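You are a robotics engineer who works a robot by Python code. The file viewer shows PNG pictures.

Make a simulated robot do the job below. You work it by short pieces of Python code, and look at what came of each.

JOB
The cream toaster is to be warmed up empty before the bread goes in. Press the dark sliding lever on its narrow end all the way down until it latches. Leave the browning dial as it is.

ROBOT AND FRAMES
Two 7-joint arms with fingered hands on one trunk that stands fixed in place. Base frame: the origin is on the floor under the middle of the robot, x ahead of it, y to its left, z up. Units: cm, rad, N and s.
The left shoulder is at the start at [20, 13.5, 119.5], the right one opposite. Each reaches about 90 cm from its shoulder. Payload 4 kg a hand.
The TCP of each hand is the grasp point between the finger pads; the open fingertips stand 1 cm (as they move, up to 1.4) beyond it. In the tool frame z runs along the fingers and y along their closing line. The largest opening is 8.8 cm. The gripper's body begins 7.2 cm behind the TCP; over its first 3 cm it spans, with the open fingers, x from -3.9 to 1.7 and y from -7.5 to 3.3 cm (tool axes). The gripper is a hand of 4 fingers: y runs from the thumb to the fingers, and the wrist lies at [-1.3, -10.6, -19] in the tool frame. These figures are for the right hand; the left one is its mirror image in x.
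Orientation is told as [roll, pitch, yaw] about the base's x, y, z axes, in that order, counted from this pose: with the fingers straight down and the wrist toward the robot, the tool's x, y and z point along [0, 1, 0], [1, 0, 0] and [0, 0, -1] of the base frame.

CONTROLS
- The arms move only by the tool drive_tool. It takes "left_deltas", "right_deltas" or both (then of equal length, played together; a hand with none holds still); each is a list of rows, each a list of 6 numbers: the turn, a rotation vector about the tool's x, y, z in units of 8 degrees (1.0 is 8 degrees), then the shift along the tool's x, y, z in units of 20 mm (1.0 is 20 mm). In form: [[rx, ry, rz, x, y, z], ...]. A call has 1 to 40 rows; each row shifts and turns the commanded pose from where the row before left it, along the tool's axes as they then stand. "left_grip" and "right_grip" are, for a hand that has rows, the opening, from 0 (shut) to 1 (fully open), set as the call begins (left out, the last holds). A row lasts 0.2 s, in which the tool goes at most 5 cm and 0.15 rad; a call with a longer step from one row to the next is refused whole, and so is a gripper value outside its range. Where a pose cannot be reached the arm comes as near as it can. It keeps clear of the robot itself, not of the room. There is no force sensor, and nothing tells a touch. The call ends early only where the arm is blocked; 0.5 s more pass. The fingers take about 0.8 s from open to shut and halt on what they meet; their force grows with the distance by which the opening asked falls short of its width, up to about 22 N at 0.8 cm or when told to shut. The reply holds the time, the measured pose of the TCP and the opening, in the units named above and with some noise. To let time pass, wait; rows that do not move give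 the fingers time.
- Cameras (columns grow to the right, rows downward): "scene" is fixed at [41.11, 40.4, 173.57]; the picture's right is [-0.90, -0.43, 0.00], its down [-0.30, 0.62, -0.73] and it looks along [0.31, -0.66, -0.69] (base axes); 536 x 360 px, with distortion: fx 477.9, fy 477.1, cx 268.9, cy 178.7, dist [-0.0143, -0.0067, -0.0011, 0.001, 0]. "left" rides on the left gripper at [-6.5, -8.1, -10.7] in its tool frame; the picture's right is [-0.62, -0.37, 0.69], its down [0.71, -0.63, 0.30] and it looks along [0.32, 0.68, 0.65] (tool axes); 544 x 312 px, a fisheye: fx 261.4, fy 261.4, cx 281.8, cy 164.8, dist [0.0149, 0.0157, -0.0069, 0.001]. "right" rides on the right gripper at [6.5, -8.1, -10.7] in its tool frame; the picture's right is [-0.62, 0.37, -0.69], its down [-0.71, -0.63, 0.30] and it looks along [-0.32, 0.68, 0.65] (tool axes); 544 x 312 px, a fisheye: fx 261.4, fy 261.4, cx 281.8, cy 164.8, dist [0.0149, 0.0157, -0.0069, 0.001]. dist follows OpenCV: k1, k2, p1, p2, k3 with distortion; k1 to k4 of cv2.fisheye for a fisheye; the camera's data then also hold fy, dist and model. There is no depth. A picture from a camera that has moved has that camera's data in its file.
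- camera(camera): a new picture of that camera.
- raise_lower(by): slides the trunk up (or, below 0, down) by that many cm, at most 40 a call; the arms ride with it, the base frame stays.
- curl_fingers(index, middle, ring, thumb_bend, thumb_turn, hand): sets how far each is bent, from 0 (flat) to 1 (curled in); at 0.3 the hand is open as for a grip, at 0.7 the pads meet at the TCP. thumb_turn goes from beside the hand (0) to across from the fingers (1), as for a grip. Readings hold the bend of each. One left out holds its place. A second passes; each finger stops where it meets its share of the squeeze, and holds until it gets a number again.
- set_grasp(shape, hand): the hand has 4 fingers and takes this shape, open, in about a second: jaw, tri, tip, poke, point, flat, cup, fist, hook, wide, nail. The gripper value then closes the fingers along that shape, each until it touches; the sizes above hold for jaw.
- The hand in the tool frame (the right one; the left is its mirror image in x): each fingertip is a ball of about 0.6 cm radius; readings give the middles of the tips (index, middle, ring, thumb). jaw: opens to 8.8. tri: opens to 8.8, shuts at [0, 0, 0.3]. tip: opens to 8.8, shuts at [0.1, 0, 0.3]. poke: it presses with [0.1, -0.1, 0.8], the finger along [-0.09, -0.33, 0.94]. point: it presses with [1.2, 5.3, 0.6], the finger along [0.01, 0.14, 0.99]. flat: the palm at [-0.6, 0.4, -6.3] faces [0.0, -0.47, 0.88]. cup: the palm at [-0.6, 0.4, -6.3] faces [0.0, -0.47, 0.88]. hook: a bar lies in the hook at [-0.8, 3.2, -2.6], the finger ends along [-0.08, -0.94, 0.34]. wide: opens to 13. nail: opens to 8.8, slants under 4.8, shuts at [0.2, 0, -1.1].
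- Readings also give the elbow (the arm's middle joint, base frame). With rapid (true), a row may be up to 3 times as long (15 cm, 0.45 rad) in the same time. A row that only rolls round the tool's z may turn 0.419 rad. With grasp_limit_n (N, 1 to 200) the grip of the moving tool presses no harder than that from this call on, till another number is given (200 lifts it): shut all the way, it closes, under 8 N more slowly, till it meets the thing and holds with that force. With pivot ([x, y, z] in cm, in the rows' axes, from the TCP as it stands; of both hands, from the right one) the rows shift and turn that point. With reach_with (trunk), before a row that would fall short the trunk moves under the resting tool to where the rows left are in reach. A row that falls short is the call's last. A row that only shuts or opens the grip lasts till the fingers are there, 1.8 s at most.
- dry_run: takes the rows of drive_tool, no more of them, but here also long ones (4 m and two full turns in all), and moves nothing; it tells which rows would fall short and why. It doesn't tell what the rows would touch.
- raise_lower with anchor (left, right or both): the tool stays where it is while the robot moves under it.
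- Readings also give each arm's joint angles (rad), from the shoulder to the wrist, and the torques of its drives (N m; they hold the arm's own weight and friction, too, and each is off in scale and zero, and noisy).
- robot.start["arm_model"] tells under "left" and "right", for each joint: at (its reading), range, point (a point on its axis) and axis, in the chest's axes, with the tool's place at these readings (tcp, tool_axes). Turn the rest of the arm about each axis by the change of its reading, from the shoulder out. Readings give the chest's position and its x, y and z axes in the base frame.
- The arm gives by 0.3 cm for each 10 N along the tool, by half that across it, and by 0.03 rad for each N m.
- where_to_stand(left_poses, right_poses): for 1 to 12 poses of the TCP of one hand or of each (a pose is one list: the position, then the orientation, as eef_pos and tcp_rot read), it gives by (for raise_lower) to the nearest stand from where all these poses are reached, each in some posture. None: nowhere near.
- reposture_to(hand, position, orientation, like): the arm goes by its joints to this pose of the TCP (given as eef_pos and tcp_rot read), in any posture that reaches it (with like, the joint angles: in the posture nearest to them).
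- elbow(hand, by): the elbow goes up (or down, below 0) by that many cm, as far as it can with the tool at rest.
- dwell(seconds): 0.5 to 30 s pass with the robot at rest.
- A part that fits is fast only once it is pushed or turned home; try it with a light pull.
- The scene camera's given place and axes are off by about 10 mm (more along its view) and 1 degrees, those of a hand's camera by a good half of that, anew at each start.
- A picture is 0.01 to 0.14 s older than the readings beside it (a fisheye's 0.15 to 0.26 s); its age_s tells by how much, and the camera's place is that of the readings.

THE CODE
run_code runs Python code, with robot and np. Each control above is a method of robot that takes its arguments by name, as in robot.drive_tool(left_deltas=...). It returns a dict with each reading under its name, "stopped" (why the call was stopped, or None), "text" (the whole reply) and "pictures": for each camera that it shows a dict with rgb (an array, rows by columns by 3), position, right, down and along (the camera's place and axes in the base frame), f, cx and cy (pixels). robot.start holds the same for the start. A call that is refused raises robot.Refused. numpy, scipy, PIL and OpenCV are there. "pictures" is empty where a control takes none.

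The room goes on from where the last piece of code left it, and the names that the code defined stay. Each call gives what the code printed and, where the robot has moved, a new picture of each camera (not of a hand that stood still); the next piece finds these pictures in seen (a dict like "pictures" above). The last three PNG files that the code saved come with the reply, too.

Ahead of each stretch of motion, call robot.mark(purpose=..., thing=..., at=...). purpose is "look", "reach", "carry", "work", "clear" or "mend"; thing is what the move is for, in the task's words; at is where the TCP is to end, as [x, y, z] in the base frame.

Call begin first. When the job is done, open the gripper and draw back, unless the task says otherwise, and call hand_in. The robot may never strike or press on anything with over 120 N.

Request:
begin()

```text
The code runs in /workdir/runs/start0.
time: 0.0
left_eef_pos: [59.52, 16.59, 125.45]
left_tcp_rot: [-0.001, 0.002, 0.0]
left_opening: 8.76
left_shape: jaw
left_bend: [0.3, 0.3, 0.3, 0.3, 0.97]
left_fingertips: [[-0.48, 4.85, 0.22], [0.94, 5.02, 0.35], [2.32, 5.01, 0.0], [0.01, -4.92, 0.11]]
left_joint angles: [-0.021, -0.134, -0.155, 2.175, 0.143, 0.463, -0.248]
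left_joint torques: [-0.07, -6.78, 0.01, -5.94, 0.11, -0.38, 0.02]
left_elbow: [18.78, 14.07, 155.55]
right_eef_pos: [48.81, -34.41, 124.27]
right_tcp_rot: [0.001, 0.002, 0.0]
right_opening: 8.76
right_shape: jaw
right_bend: [0.3, 0.3, 0.3, 0.3, 0.97]
right_fingertips: [[0.5, 4.94, 0.25], [-0.95, 4.99, 0.34], [-2.3, 4.97, 0.0], [-0.01, -4.93, 0.15]]
right_joint angles: [0.866, -0.133, -0.017, 2.215, 0.737, 0.761, -1.354]
right_joint torques: [-0.36, -5.49, -0.49, -7.47, 0.36, -0.1, -0.06]
right_elbow: [19.25, -12.64, 155.77]
trunk travel left (down, up): [-65.0, 12.0]
chest position: [20.12, -0.03, 119.43]
chest axes: [[1.0, -0.0002, -0.001], [0.0002, 1.0, 0.0001], [0.001, -0.0001, 1.0]]
at 0 s; pictures: scene, right, left
```

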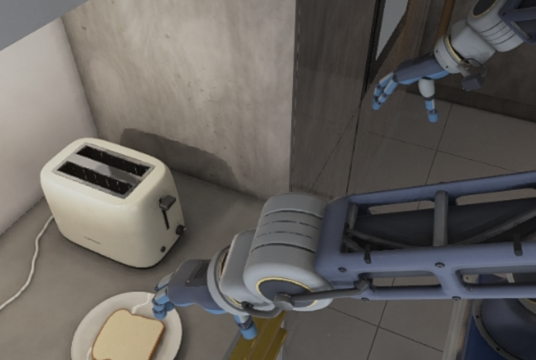

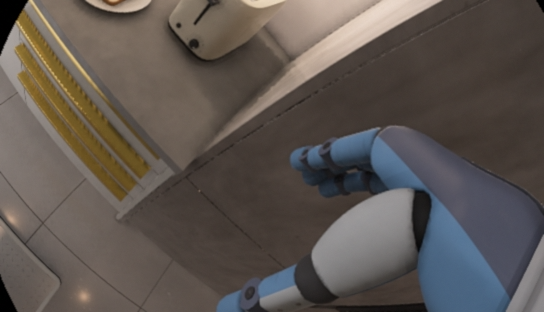

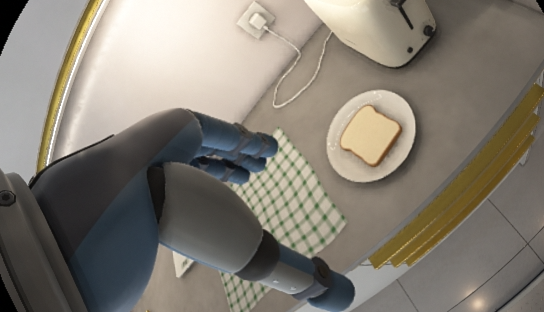

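```python
import numpy as np, cv2
from PIL import Image
S=robot.start
print(S.keys())
P0=S['pictures']
for k,p in P0.items():
    print(k,{a:(b if a!='rgb' else b.shape) for a,b in p.items()})
print(S['arm_model'])
def crop(p,box,s,name):
    im=Image.fromarray(np.asarray(p['rgb']).astype(np.uint8)).crop(box)
    im=im.resize((im.width*s,im.height*s),Image.BICUBIC); im.save(name)
crop(P0['scene'],(30,120,230,290),5,'s.png')
crop(P0['left'],(330,0,470,90),7,'l.png')
crop(P0['right'],(150,0,300,80),7,'r.png')
```

```text
dict_keys(['stopped', 'text', 'time', 'left_eef_pos', 'left_tcp_rot', 'left_opening', 'left_shape', 'left_bend', 'left_fingertips', 'left_joint angles', 'left_joint torques', 'left_elbow', 'right_eef_pos', 'right_tcp_rot', 'right_opening', 'right_shape', 'right_bend', 'right_fingertips', 'right_joint angles', 'right_joint torques', 'right_elbow', 'trunk travel left (down, up)', 'chest position', 'chest axes', 'pictures', 'arm_model'])
scene {'position': array([ 41.11,  40.4 , 173.57]), 'right': array([-0.9022, -0.4313,  0.    ]), 'down': array([-0.2962,  0.6196, -0.7269]), 'along': array([ 0.3135, -0.6558, -0.6868]), 'f': 477.9, 'cx': 268.9, 'cy': 178.7, 'fy': 477.1, 'dist': array([-0.0143, -0.0067, -0.0011,  0.001 ,  0.    ]), 'model': 'radial', 'age_s': 0.039, 'rgb': (360, 536, 3)}
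right {'position': array([ 40.66, -27.8 , 135.18]), 'right': array([ 0.3676, -0.6209,  0.6924]), 'down': array([-0.631 , -0.7134, -0.3047]), 'along': array([ 0.6831, -0.3248, -0.6541]), 'f': 261.4, 'cx': 281.8, 'cy': 164.8, 'fy': 261.4, 'dist': array([ 0.0149,  0.0157, -0.0069,  0.001 ]), 'model': 'fisheye', 'age_s': 0.252, 'rgb': (312, 544, 3)}
left {'position': array([ 51.34,  10.26, 136.13]), 'right': array([-0.3686, -0.6197, -0.6929]), 'down': array([-0.6298,  0.7147, -0.3042]), 'along': array([ 0.6838,  0.3242, -0.6537]), 'f': 261.4, 'cx': 281.8, 'cy': 164.8, 'fy': 261.4, 'dist': array([ 0.0149,  0.0157, -0.0069,  0.001 ]), 'model': 'fisheye', 'age_s': 0.162, 'rgb': (312, 544, 3)}
{'left': {'at': [-0.02077, -0.13404, -0.15568, 2.17485, 0.14312, 0.46269, -0.24749], 'range': [[-2.16421, 2.16421], [-1.46608, 2.05949], [-2.56563, 2.56563], [0.03491, 2.56563], [-2.86234, 2.86234], [-2.00713, 2.00713], [-3.00197, 3.00197]], 'point': [[-0.11, 13.51, -14.95], [-0.13, 13.51, 0.05], [-1.58, 13.54, 10.76], [-1.34, 14.11, 36.25], [9.36, 15.52, 34.91], [28.59, 17.89, 25.06], [32.8, 17.89, 19.47]], 'axis': [[-0.001, 0.0001, 1.0], [0.0208, 0.9998, -0.0001], [0.1346, -0.0029, -0.9909], [-0.133, 0.9909, -0.0209], [-0.8846, -0.1092, 0.4534], [-0.1954, 0.9695, -0.1478], [-0.6027, 0.0002, 0.798]], 'slides': [False, False, False, False, False, False, False], 'tcp': [39.2, 16.63, 6.09], 'tool_axes': [[0.0002, 1.0, -0.0002], [1.0, -0.0002, 0.0011], [0.0011, -0.0002, -1.0]]}, 'right': {'at': [0.86638, -0.13247, -0.0171, 2.21412, 0.7367, 0.76096, -1.3535], 'range': [[-2.16421, 2.16421], [-1.46608, 2.05949], [-2.56563, 2.56563], [0.03491, 2.56563], [-2.86234, 2.86234], [-2.00713, 2.00713], [-3.00197, 3.00197]], 'point': [[-0.11, -13.49, -14.95], [-0.13, -13.49, 0.05], [-1.06, -12.4, 10.77],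 [-0.92, -12.69, 36.26], [5.89, -20.98, 34.5], [17.95, -35.62, 23.89], [22.17, -35.62, 18.3]], 'axis': [[0.001, -0.0001, -1.0], [0.762, 0.6476, 0.0007], [-0.0866, 0.1008, 0.9911], [0.7729, 0.6345, 0.003], [0.5549, -0.6735, -0.4883], [0.7793, 0.2153, 0.5885], [0.6027, -0.0001, -0.798]], 'slides': [False, False, False, False, False, False, False], 'tcp': [28.56, -34.37, 4.92], 'tool_axes': [[0.0002, 1.0, 0.0], [1.0, -0.0002, 0.0011], [0.0011, 0.0, -1.0]]}}
at 0 s; pictures: s.png, l.png, r.png
```

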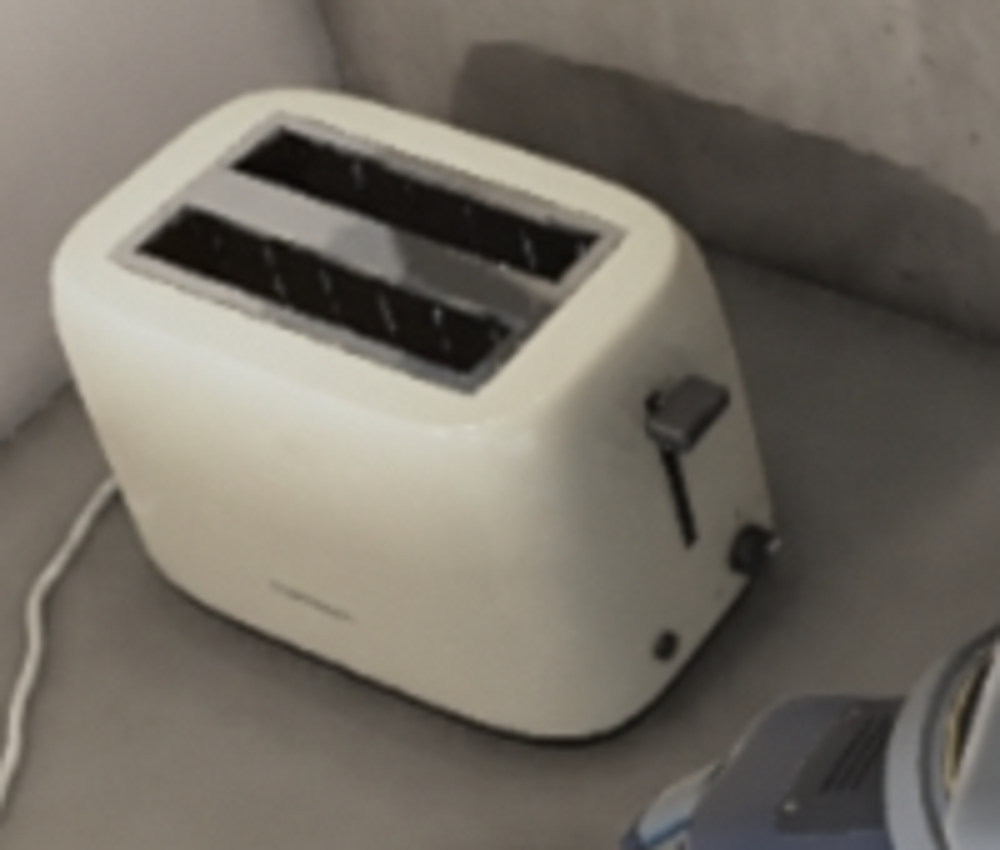

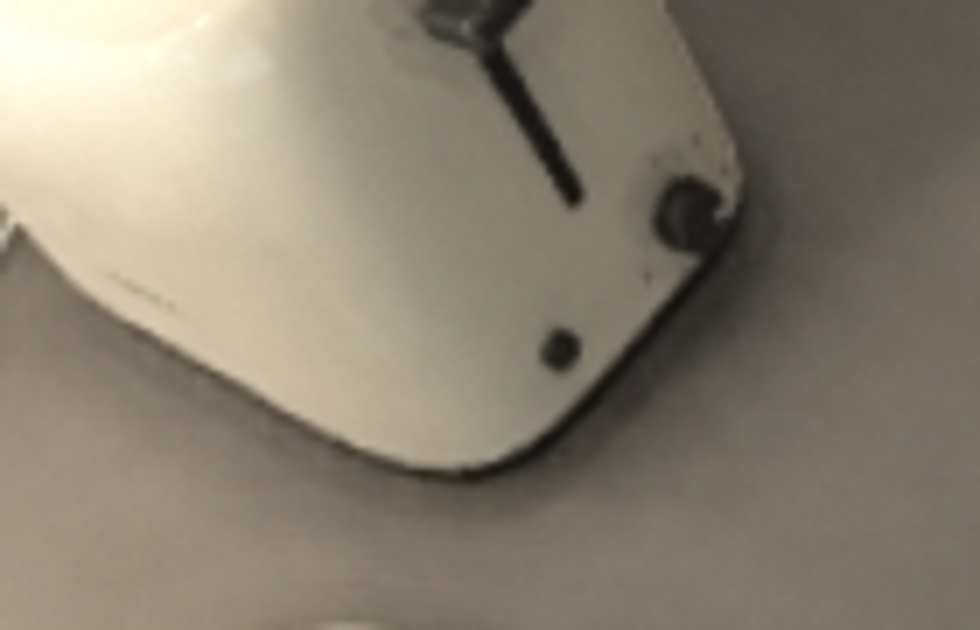

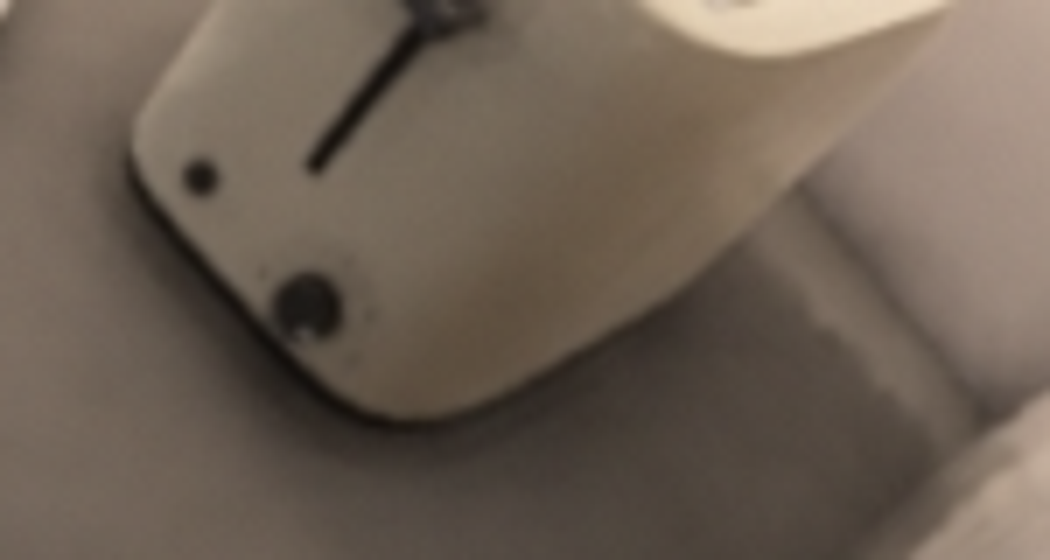

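```python
def ray(p,u,v):
    K=np.array([[p['f'],0,p['cx']],[0,p.get('fy',p['f']),p['cy']],[0,0,1.]])
    pt=np.array([[[u,v]]],float)
    if p['model']=='fisheye': n=cv2.fisheye.undistortPoints(pt,K,np.array(p['dist'],float))[0,0]
    else: n=cv2.undistortPoints(pt,K,np.array(p['dist'],float))[0,0]
    d=n[0]*np.array(p['right'])+n[1]*np.array(p['down'])+np.array(p['along'])
    return np.array(p['position'],float),d/np.linalg.norm(d)
def proj(p,X):
    X=np.atleast_2d(X)-p['position']
    C=np.stack([X@p['right'],X@p['down'],X@p['along']],1)
    K=np.array([[p['f'],0,p['cx']],[0,p.get('fy',p['f']),p['cy']],[0,0,1.]])
    if p['model']=='fisheye': return cv2.fisheye.projectPoints(C[:,None],np.zeros(3),np.zeros(3),K,np.array(p['dist'],float))[0][:,0]
    return cv2.projectPoints(C,np.zeros(3),np.zeros(3),K,np.array(p['dist'],float))[0][:,0]
def tri(rs):
    A=np.zeros((3,3));b=np.zeros(3)
    for o,d in rs:
        M=np.eye(3)-np.outer(d,d);A+=M;b+=M@o
    X=np.linalg.solve(A,b)
    return X,[round(float(np.linalg.norm(np.cross(X-o,d))),2) for o,d in rs]
def onz(r,z):
    o,d=r; return o+d*(z-o[2])/d[2]
sc=lambda u,v:ray(P0['scene'],30+u/5-.5,120+v/5-.5)
lf=lambda u,v:ray(P0['left'],330+u/7-.5,v/7-.5)
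rt=lambda u,v:ray(P0['right'],150+u/7-.5,v/7-.5)
F={'slot':[sc(690,545),lf(577,203),rt(314,170)],'button':[sc(665,646),lf(560,350),rt(201,177)],'dial':[sc(752,549),lf(692,215),rt(305,310)],'dialmark':[sc(773,544),lf(722,214),rt(303,335)],'lever':[sc(688,412),lf(475,0),rt(445,0)]}
for k,v in F.items():
    print(k,*[np.round(x,2) for x in tri(v)], np.round(tri(v[1:])[0],2), np.round(tri(v[:2])[0],2))
for k in P0: crop(P0[k],(0,0,P0[k]['rgb'].shape[1],P0[k]['rgb'].shape[0]),3,k+'.png')
```

```text
slot [88.06 -9.93 98.18] [0.85 1.   0.2 ] [ 86.97 -10.29  99.26] [ 89.74 -11.27  96.15]
button [87.88 -6.93 94.77] [0.73 0.99 0.37] [86.79 -7.29 95.88] [89.9  -8.37 92.29]
dial [ 87.45 -13.03  94.76] [0.79 1.01 0.37] [ 86.32 -13.28  95.88] [ 89.53 -14.82  92.18]
dialmark [ 86.86 -13.71  94.52] [0.72 0.92 0.38] [ 85.78 -13.92  95.56] [ 89.02 -15.63  91.79]
lever [ 87.   -10.06 106.59] [0.78 0.81 0.03] [ 86.36 -10.38 107.26] [ 87.13 -10.17 106.46]
at 0 s; pictures: scene.png, right.png, left.png
```

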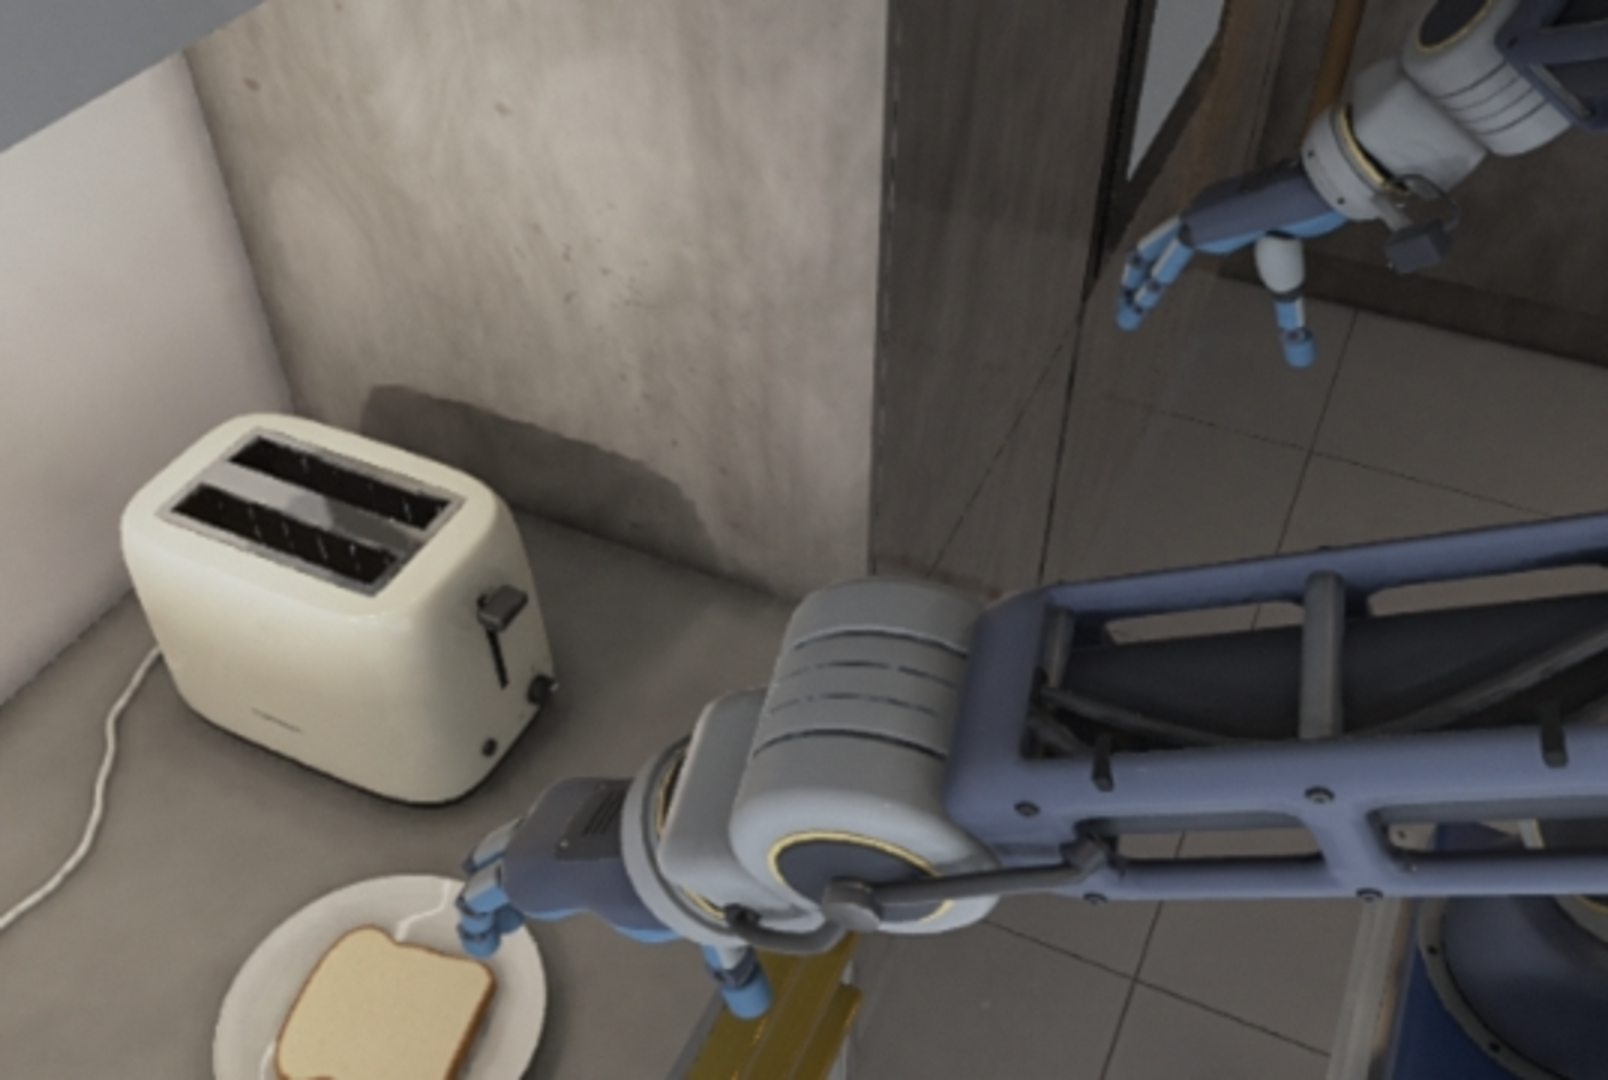

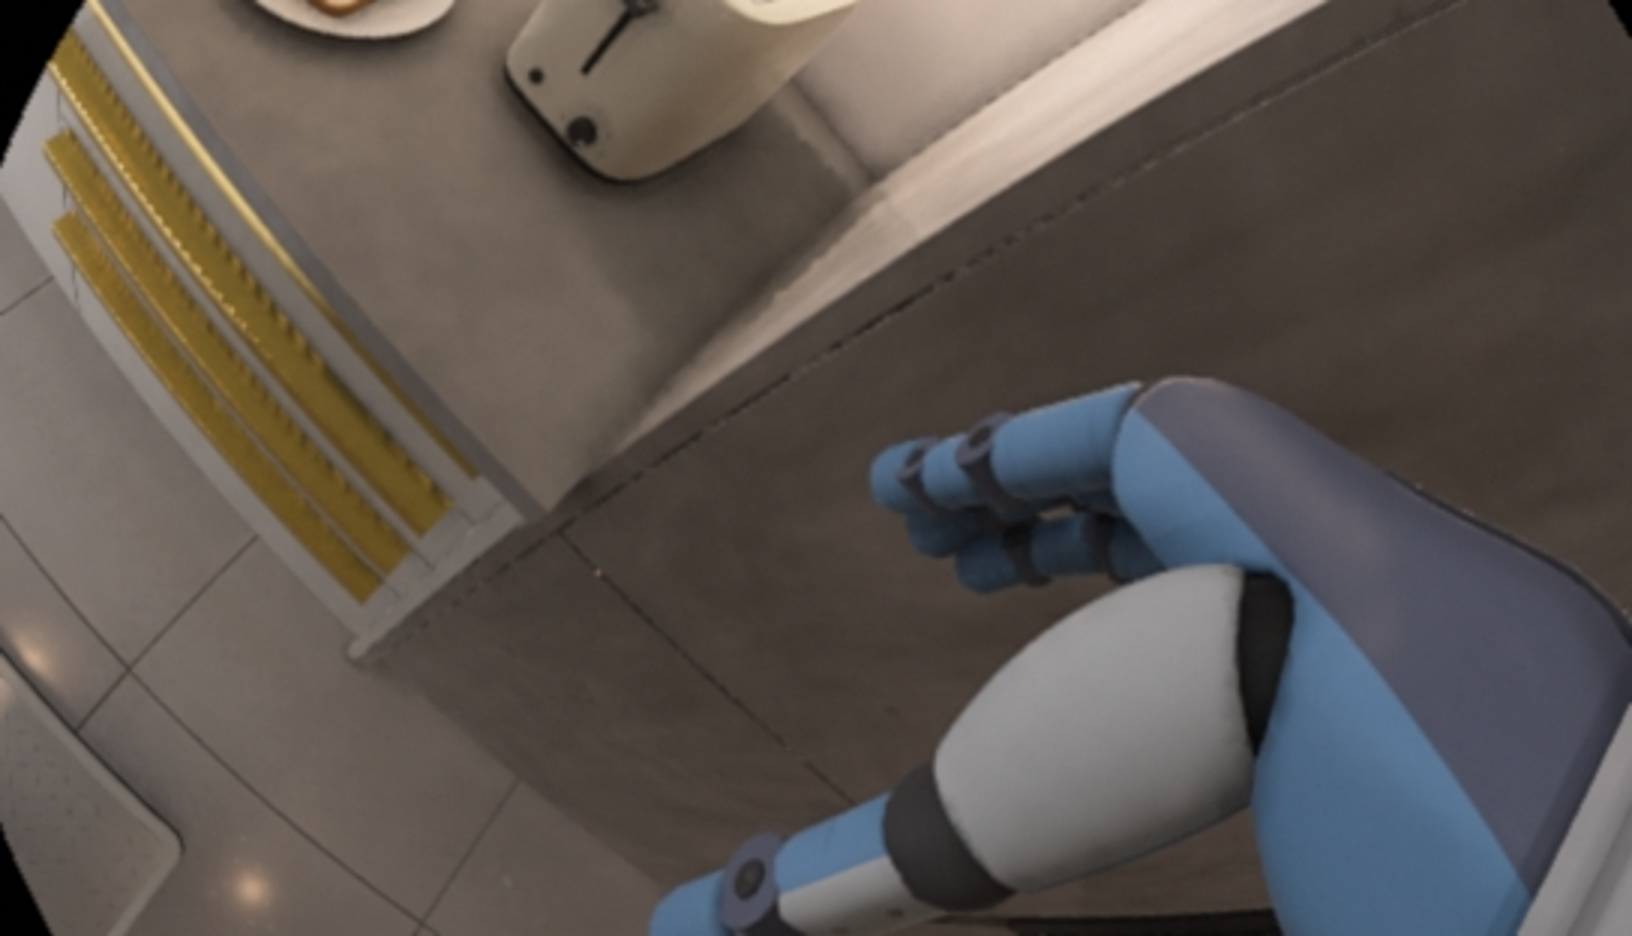

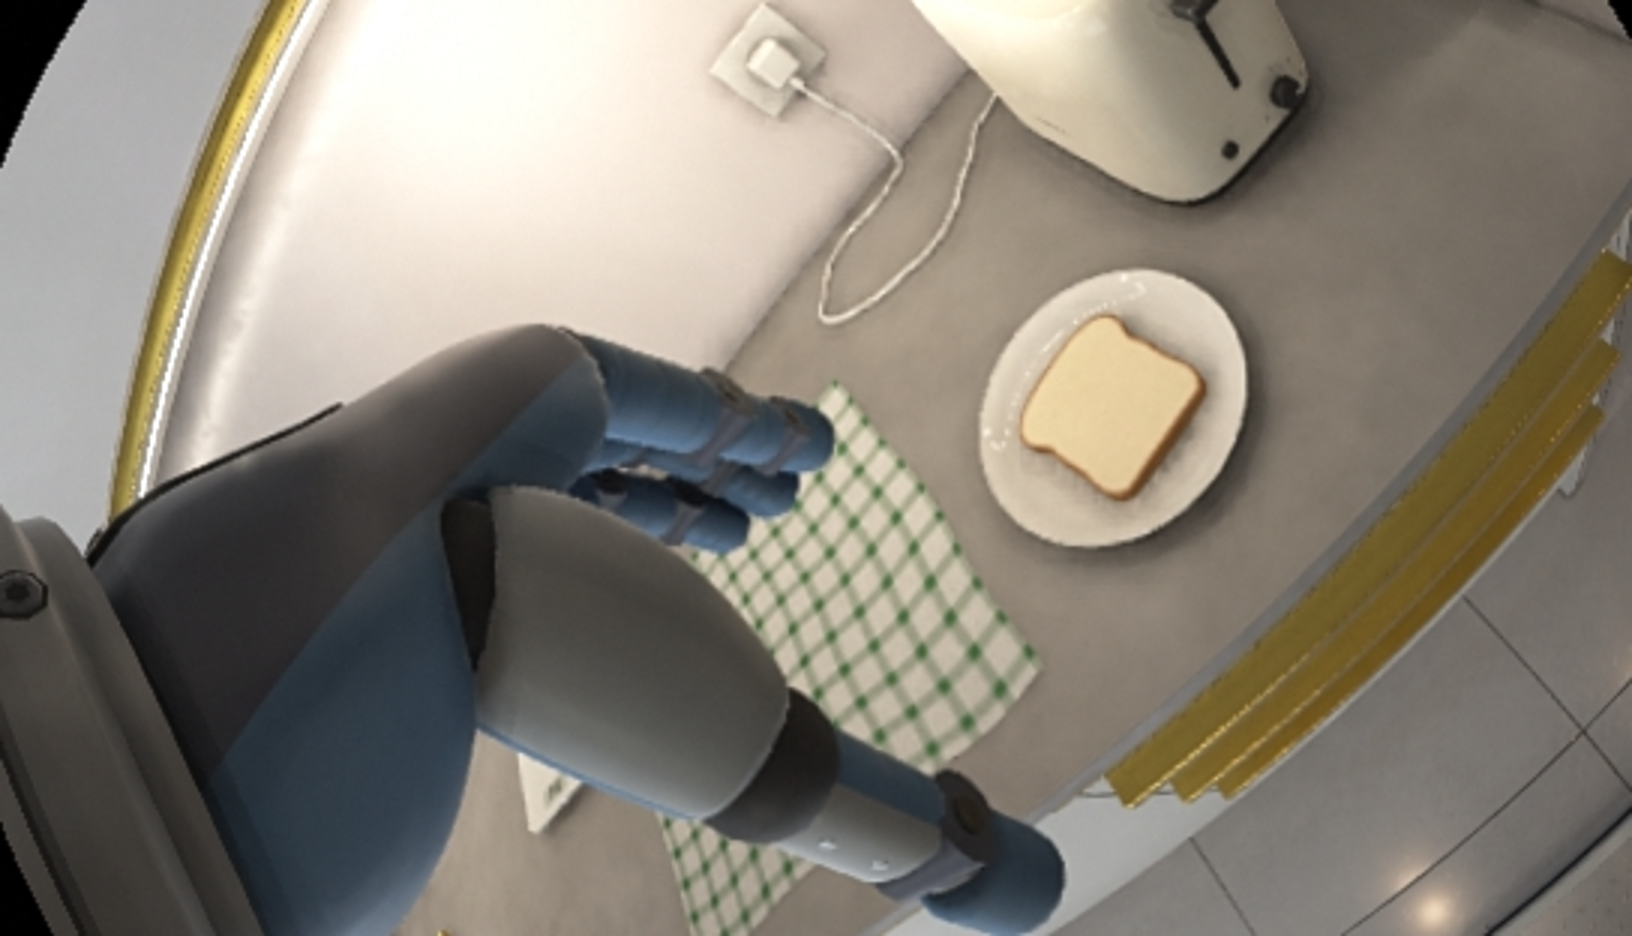

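```python
for z in (110,112):
    c=[onz(sc(*uv),z) for uv in [(108,258),(277,110),(627,228),(472,394)]]
    print(np.round(c,1)); 
    for a,b in((0,3),(1,2),(3,2),(0,1)):
        d=c[a]-c[b]; print(round(np.degrees(np.arctan2(d[1],d[0])),1),round(np.linalg.norm(d),1))
print('lever top',[np.round(onz(sc(*uv),107),1) for uv in [(650,420),(692,375),(728,392),(686,440)]])
s3=lambda u,v:ray(P0['scene'],u/3-.5,v/3-.5)
l3=lambda u,v:ray(P0['left'],u/3-.5,v/3-.5)
r3=lambda u,v:ray(P0['right'],u/3-.5,v/3-.5)
print('bread corner',tri([s3(492,970),l3(1203,378),r3(335,12)]))
for z in (90,92):
    print('cab corner',onz(r3(545,510),z),'wall corner',onz(r3(875,185),z), 'side',onz(s3(790,605),z),onz(s3(520,512),z), 'counter edge',onz(l3(1300,570),z),onz(r3(300,265),z))
    print('plate',onz(l3(1115,410),z))
# upper cabinet's lower edge: two planes
def plane(r1,r2): 
    n=np.cross(r1[1],r2[1]); return r1[0],n/np.linalg.norm(n)
o1,n1=plane(s3(0,152),s3(265,0)); o2,n2=plane(l3(135,480),l3(300,0))
print(n1,n2)
print('upper edge x,z',np.linalg.solve([[n1[0],n1[2]],[n2[0],n2[2]]],[n1@o1,n2@o2]))
```

```text
[[109.9  -3.7 110. ]
 [110.2 -13.8 110. ]
 [ 92.4 -14.  110. ]
 [ 92.2  -3.9 110. ]]
0.6 17.8
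0.7 17.8
91.4 10.2
91.7 10.2
[[107.8  -2.3 112. ]
 [108.1 -12.1 112. ]
 [ 90.8 -12.3 112. ]
 [ 90.6  -2.5 112. ]]
0.6 17.2
0.7 17.3
91.4 9.9
91.7 9.9
lever top [array([ 87.5,  -7.8, 107. ]), array([ 87.4, -10.5, 107. ]), array([ 85.6, -10.4, 107. ]), array([ 85.6,  -7.5, 107. ])]
bread corner (array([78.79960251,  6.64224406, 92.46781678]), [0.48, 0.89, 0.68])
cab corner [ 65.78903724 -31.9998516   90.        ] wall corner [127.31777563 -32.34292412  90.        ] side [ 77.15634139 -31.59161458  90.        ] [103.16674022 -31.54220018  90.        ] counter edge [66.68646703 10.17588224 90.        ] [64.38932813 -9.37295815 90.        ]
plate [84.59717834 11.41172993 90.        ]
cab corner [ 64.67664072 -31.81393519  92.        ] wall corner [123.48166339 -32.14182079  92.        ] side [ 76.29367915 -29.86870888  92.        ] [101.68159627 -29.82047707  92.        ] counter edge [66.0211097  10.17952923 92.        ] [ 63.33889306 -10.18867492  92.        ]
plate [83.15528897 11.36179584 92.        ]
[-0.48050922 -0.01032139 -0.87692894] [ 1.80344000e-01  1.24949068e-04 -9.83603592e-01]
upper edge x,z [ 95.52366618 144.22978451]
at 0 s; pictures: none, as the robot has not moved
```

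```python
from scipy.spatial.transform import Rotation as Rot
R0=np.array([[0,1,0],[1,0,0],[0,0,-1.]]).T
def RM(rpy): return Rot.from_euler('xyz',rpy).as_matrix()@R0
def rows_from(poses):
    out=[]
    for (p,R),(q,Q) in zip(poses[:-1],poses[1:]):
        out.append([float(x) for x in np.r_[Rot.from_matrix(R.T@Q).as_rotvec()/np.radians(8),R.T@(q-p)/2]])
    return out
def ease(n):
    t=np.linspace(0,1,n+1); return 0.25*t+0.75*(0.5-0.5*np.cos(np.pi*t))
def line(p,R,q,Q,n):
    w=Rot.from_matrix(R.T@Q).as_rotvec()
    return [(p+(q-p)*s,R@Rot.from_rotvec(w*s).as_matrix()) for s in ease(n)]
TIP=np.array([-0.1,-0.1,0.8])
rpyP=[0,-np.radians(45),-np.radians(12)]
RP=RM(rpyP); print(RP, RP@[0.09,-0.33,0.94])
p0=np.array(S['left_eef_pos']);Rs=RM(S['left_tcp_rot'])
pre=np.array([83.5,-10.2,112.0])-RP@TIP
path=line(p0,Rs,pre,RP,13)
rows1=rows_from(path)
a=np.array([86.2,-10.2,108])-RP@TIP; b=a+[0,0,-9]
d=robot.dry_run(left_deltas=rows1+rows_from([(pre,RP),(a,RP),(b,RP)]))
print(d['text']); print(pre)
```

```text
[[ 2.07911691e-01  6.91654801e-01  6.91654801e-01]
 [ 9.78147601e-01 -1.47015766e-01 -1.47015766e-01]
 [-1.38777878e-17  7.07106781e-01 -7.07106781e-01]] [ 0.44062148 -0.00164633 -0.89802561]
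every row is in reach
left fingertips at the last pose, as now bent (base frame): [[89.0, -11.2, 103.1], [89.5, -9.8, 103.1], [89.5, -8.4, 103.3], [82.2, -9.2, 96.1]]
[ 83.03663281  -9.9992742  112.6363961 ]
at 0 s; pictures: scene
```

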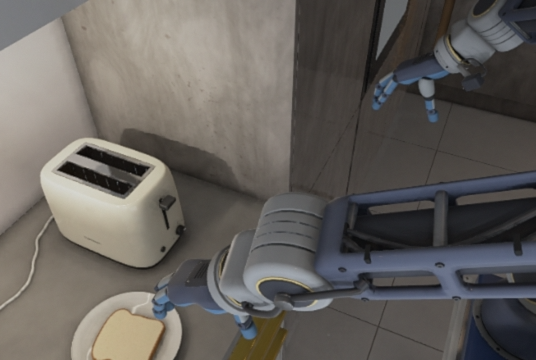

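```python
robot.mark(purpose="reach",thing="the toaster's dark sliding lever",at=[float(x) for x in pre])
r=robot.set_grasp(shape="poke",hand="left")
r=robot.drive_tool(left_deltas=rows1)
print(r['text'])
cmd=(pre.copy(),RP.copy())
```

```text
time: 5.5
left_eef_pos: [82.93, -9.95, 112.84]
left_tcp_rot: [0.003, -0.783, -0.215]
left_opening: 0.0
left_shape: poke
left_bend: [0.71, 0.92, 0.95, 1.0, 1.0]
left_fingertips: [[-0.19, 0.1, 0.33], [0.75, -0.35, -3.89], [2.06, -0.6, -4.76], [-0.63, -0.28, -3.48]]
left_joint angles: [-0.134, 0.747, 0.346, 1.883, 0.255, -0.948, -0.363]
left_joint torques: [0.19, -22.2, 1.71, -4.14, -0.13, -0.53, 0.01]
left_elbow: [46.56, 8.63, 143.72]
right_eef_pos: [48.8, -34.39, 124.29]
right_tcp_rot: [0.001, 0.002, 0.0]
right_opening: 8.79
right_shape: jaw
right_bend: [0.3, 0.3, 0.3, 0.3, 0.97]
right_fingertips: [[0.5, 4.94, 0.25], [-0.95, 4.99, 0.34], [-2.3, 4.97, 0.0], [-0.01, -4.93, 0.15]]
right_joint angles: [0.867, -0.134, -0.017, 2.215, 0.735, 0.763, -1.353]
right_joint torques: [-0.37, -5.37, -0.62, -7.66, 0.36, -0.1, -0.06]
right_elbow: [19.25, -12.64, 155.77]
left joints allow a turn about the tool's z of: [1.222, -5.585]
trunk travel left (down, up): [-65.0, 12.0]
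chest position: [20.16, -0.05, 119.44]
chest axes: [[1.0, 0.0, -0.0013], [0.0, 1.0, 0.0002], [0.0013, -0.0002, 1.0]]
at 5 s; pictures: scene, left
```

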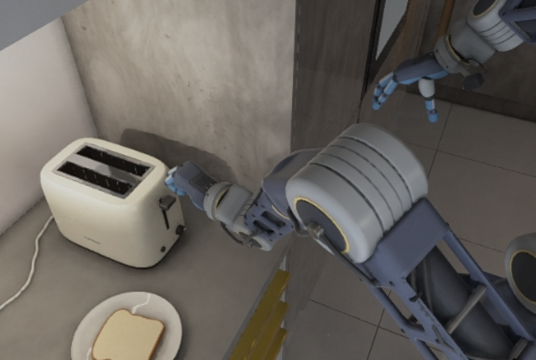

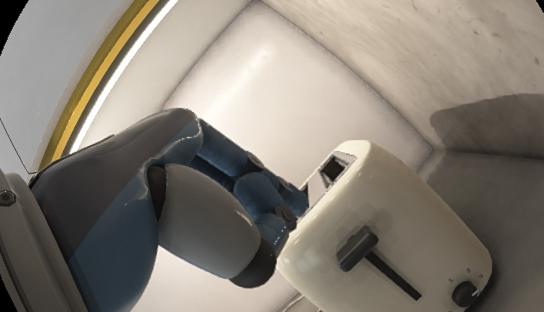

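```python
P1=dict(seen)
print({a:b for a,b in P1['left'].items() if a!='rgb'})
crop(P1['left'],(270,170,500,312),6,'l.png')
crop(P1['scene'],(130,150,230,250),10,'s.png')
Rm=RM(r['left_tcp_rot']);pm=np.array(r['left_eef_pos'])
tipc=pm+Rm@r['left_fingertips'][0]
print(tipc,(proj(P1['left'],tipc)+.5-[270,170])*6,(proj(P1['scene'],tipc)+.5-[130,150])*10)
```

```text
{'position': array([ 68.46, -13.34, 114.57]), 'right': array([ 0.0926, -0.6522, -0.7524]), 'down': array([-0.0744,  0.749 , -0.6583]), 'along': array([0.9929, 0.1169, 0.0208]), 'f': 261.4, 'cx': 281.8, 'cy': 164.8, 'fy': 261.4, 'dist': array([ 0.0149,  0.0157, -0.0069,  0.001 ]), 'model': 'fisheye', 'age_s': 0.177}
[ 83.18674074 -10.19952918 112.67623377] [[150.73052556 231.91075793]] [[520.4572443  316.09630705]]
at 5 s; pictures: l.png, s.png
```

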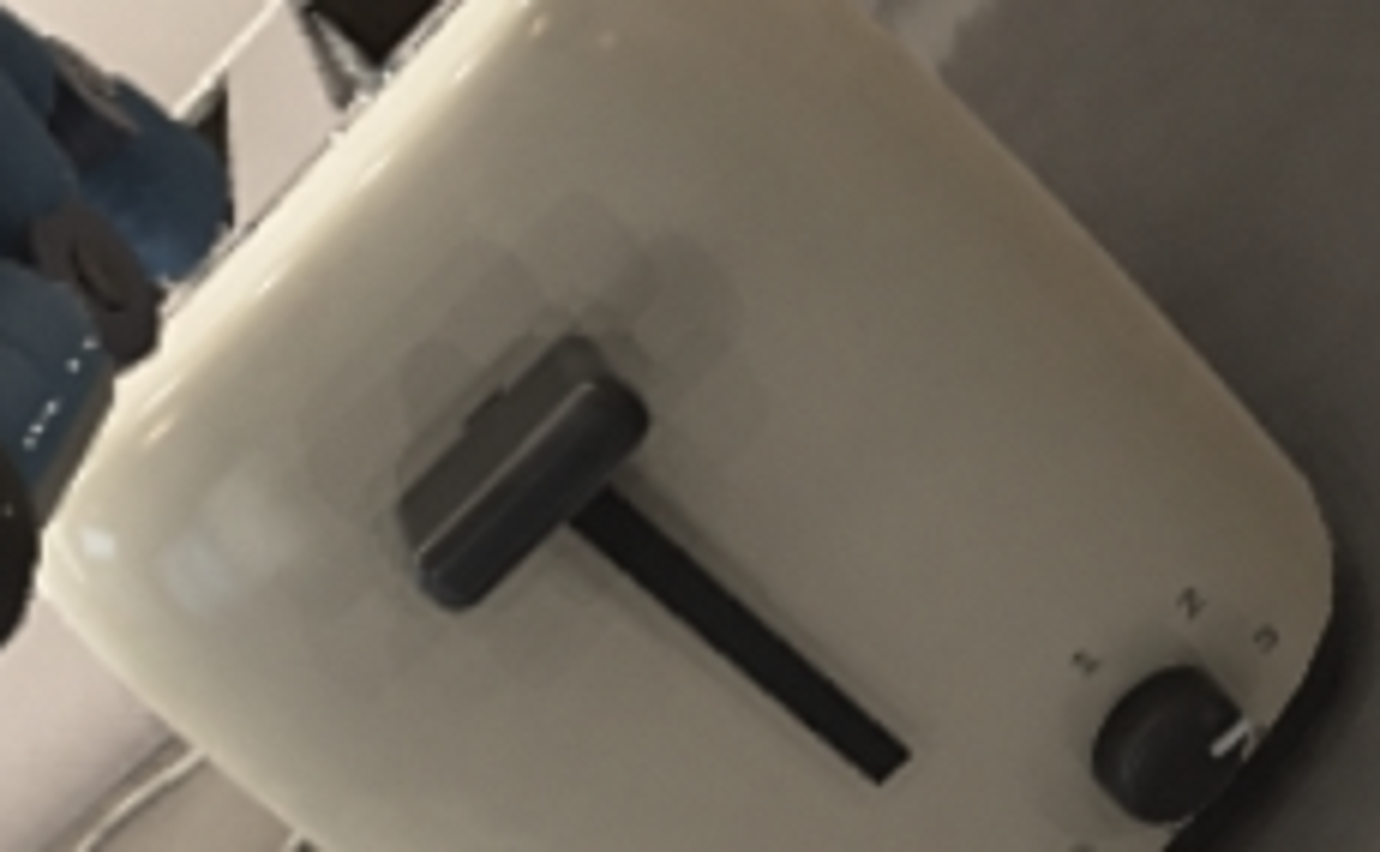

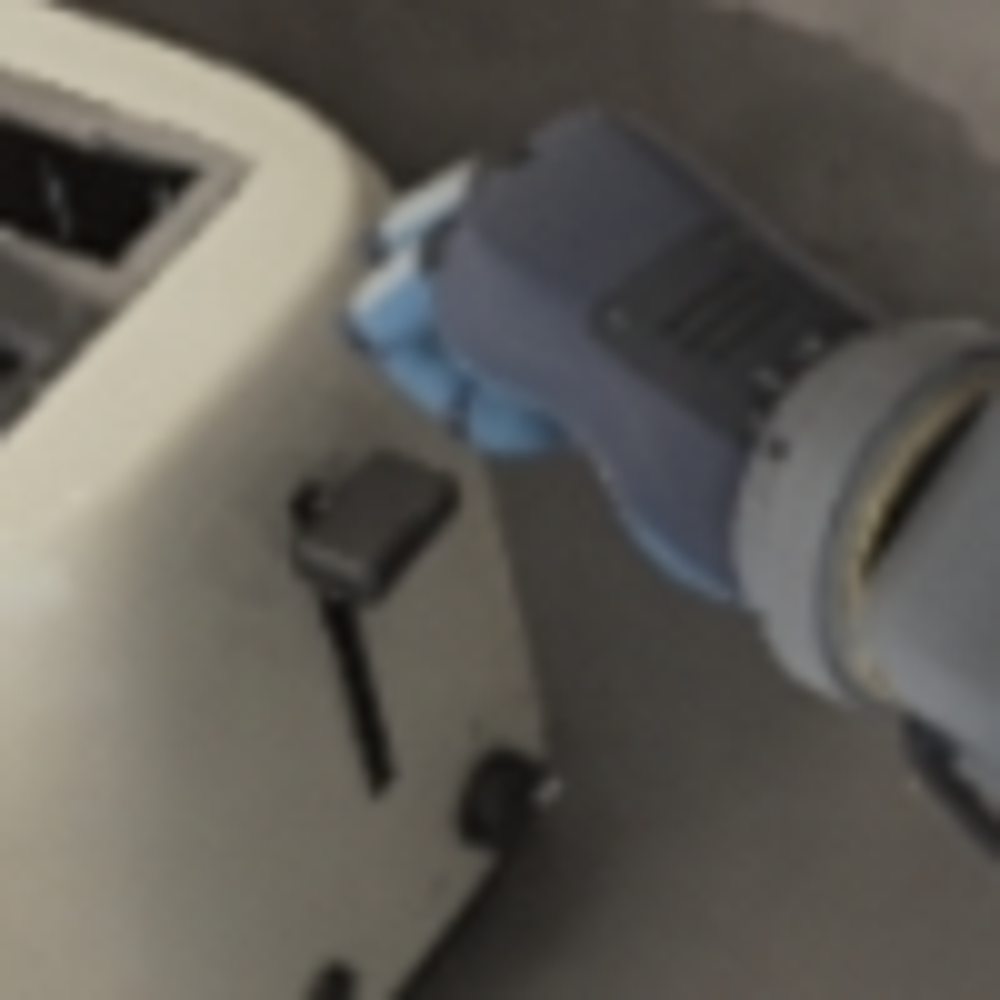

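```python
from scipy.optimize import least_squares
px=lambda u,v,x0,y0,s:np.array([x0+u/s-.5,y0+v/s-.5])
SC=lambda u,v:('scene',P0['scene'],px(u,v,30,120,5))
SC1=lambda u,v:('scene',P0['scene'],px(u,v,130,150,10))
S3=lambda u,v:('scene',P0['scene'],px(u,v,0,0,3))
L0=lambda u,v:('left',P0['left'],px(u,v,330,0,7))
L3=lambda u,v:('left',P0['left'],px(u,v,0,0,3))
R0_=lambda u,v:('right',P0['right'],px(u,v,150,0,7))
R3=lambda u,v:('right',P0['right'],px(u,v,0,0,3))
L1=lambda u,v:('left',P1['left'],px(u,v,270,170,6))
obs={'slot':[SC1(383,790),L0(577,203),R0_(314,170),L1(895,770)],
'button':[SC(665,646),L0(560,350),R0_(201,177)],
'mark':[SC1(548,790),L0(722,214),R0_(303,335),L1(1232,738)],
'lev_front_left':[SC1(366,572),L0(470,32),L1(425,562)],
'lev_front_right':[SC1(447,480),L1(597,385)],
'lev_back_right':[SC1(385,455),L1(570,338)],
'lev_back_left':[SC1(298,540),L1(400,505)],
'bread':[S3(492,970),L3(1203,378),R3(335,12)]}
def tips(st,h): return [np.array(st[h+'_eef_pos'])+RM(st[h+'_tcp_rot'])@t for t in st[h+'_fingertips']]
tl=tips(S,'left');tr=tips(S,'right')
known=[(tipc,L1(150,200),2.0),(tl[3],S3(748,998),1.5),(tr[3],S3(1298,350),1.5),(tl[2],S3(478,937),2),(tr[2],S3(1128,316),2),(tl[0],L3(797,435),2),(tr[0],R3(908,480),2)]
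cams=['scene','left','right']
def adj(p,e):
    B=np.stack([p['right'],p['down'],p['along']],1)
    q=dict(p);q['position']=p['position']+B@e[:3];B2=B@Rot.from_rotvec(e[3:]).as_matrix()
    q['right'],q['down'],q['along']=B2.T;return q
names=list(obs)
X0=np.array([tri([ray(p,*uv) for c,p,uv in obs[n]])[0] for n in names])
for n,x in zip(names,X0): print(n,np.round(x,2), np.round(tri([ray(p,*uv) for c,p,uv in obs[n] if c=='left'])[0],2) if sum(c=='left' for c,_,_ in obs[n])>1 else '')
def res(x):
    E={c:x[6*i:6*i+6] for i,c in enumerate(cams)};X=x[18:].reshape(-1,3);o=[]
    for c in cams:
        k=1 if c=='scene' else .55
        o+=list(E[c][:3]/(0.8*k))+list(E[c][3:]/(0.012*k))
    for n,Xn in zip(names,X):
        for c,p,uv in obs[n]: o+=list((proj(adj(p,E[c]),Xn)[0]-uv)/(0.6 if n in('slot','button','mark') else 1.2))
    for Xn,(c,p,uv),s in known: o+=list((proj(adj(p,E[c]),Xn)[0]-uv)/s)
    return np.array(o)
sol=least_squares(res,np.r_[np.zeros(18),X0.ravel()])
print(np.round(sol.x[:18].reshape(3,6),3),sol.cost)
C=np.sqrt(np.diag(np.linalg.inv(sol.jac.T@sol.jac)))[18:].reshape(-1,3)
for n,x,c in zip(names,sol.x[18:].reshape(-1,3),C): print(n,np.round(x,2),np.round(c,2))
print(np.round(sol.fun[18:],1))
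```

```text
slot [ 88.06 -10.02  98.06] [ 87.11 -10.38  99.08]
button [87.88 -6.93 94.77] 
mark [ 86.86 -13.81  94.38] [ 85.84 -13.98  95.64]
lev_front_left [ 86.09  -8.71 106.95] [ 85.22  -9.03 107.65]
lev_front_right [ 86.6  -11.33 106.43] 
lev_back_right [ 88.07 -11.38 106.52] 
lev_back_left [ 88.    -8.31 106.76] 
bread [78.8   6.64 92.47] 
[[-0.242 -0.707 -0.234 -0.001  0.015  0.001]
 [ 0.036  0.396  0.52  -0.004  0.006  0.002]
 [-0.479 -0.151  0.336  0.001  0.002  0.006]] 21.42886601329914
slot [ 87.07 -10.02  98.63] [0.33 0.11 0.26]
button [86.9  -7.01 95.37] [0.37 0.15 0.34]
mark [ 85.81 -13.63  95.21] [0.36 0.12 0.33]
lev_front_left [ 85.16  -8.7  107.21] [0.31 0.12 0.17]
lev_front_right [ 85.15 -11.47 107.23] [0.38 0.11 0.2 ]
lev_back_right [ 86.62 -11.54 107.27] [0.39 0.12 0.19]
lev_back_left [ 86.68  -8.66 107.34] [0.36 0.14 0.18]
bread [78.05  6.36 93.16] [0.37 0.21 0.47]
[-0.  -0.5  0.1  0.2 -0.8  0.8 -0.4 -0.2  0.  -0.1  0.1  0.3  0.3 -0.1
 -0.2  0.7 -0.  -0.5  0.4 -0.6  0.3  0.1  0.1  0.2 -0.1  0.  -0.  -0.1
  0.   0.  -0.  -0.  -0.  -0.1  0.   0.   0.1  0.5 -0.  -0.2  0.   0.3
  0.5  0.5  1.  -0.5 -0.8 -0.6 -1.2 -1.  -0.7  1.7  0.8  0.6  2.3 -3.5
  0.7  1.4 -0.6  0.2]
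at 5 s; pictures: none, as the robot has not moved
```

```python
BALL=np.array([-0.19,0.1,0.33])
hov=np.array([85.85,-10.1,108.5])-RP@BALL
p,_=cmd
ctrl=np.array([hov[0],hov[1],p[2]-1.0])
path=[((1-s)**2*p+2*s*(1-s)*ctrl+s*s*hov,RP) for s in ease(5)]
robot.mark(purpose="reach",thing="the toaster's dark sliding lever",at=[float(x) for x in hov])
r=robot.drive_tool(left_deltas=rows_from(path)); cmd=(hov.copy(),RP)
def rep(r):
    Rm=RM(r['left_tcp_rot']);pm=np.array(r['left_eef_pos'])
    print('stopped',r['stopped'],'pos',pm,'err',np.round(pm-cmd[0],2),'rot',r['left_tcp_rot'])
    print('ball',np.round(pm+Rm@r['left_fingertips'][0],2),r['left_fingertips'][0],r['left_bend'],'tq',r['left_joint torques'])
rep(r)
pl=robot.camera(camera='left')['pictures']['left']; ps=robot.camera(camera='scene')['pictures']['scene']
crop(pl,(220,130,450,312),5,'l.png');crop(ps,(130,160,230,260),9,'s.png')
```

```text
stopped None pos [ 85.51  -9.77 108.86] err [-0.08  0.08  0.2 ] rot [0.003, -0.783, -0.215]
ball [ 85.77 -10.02 108.7 ] [-0.19, 0.1, 0.33] [0.71, 0.92, 0.95, 1.0, 1.0] tq [0.05, -24.09, 1.83, -4.33, -0.32, -0.66, 0.06]
at 7 s; pictures: scene, left, l.png, s.png
```

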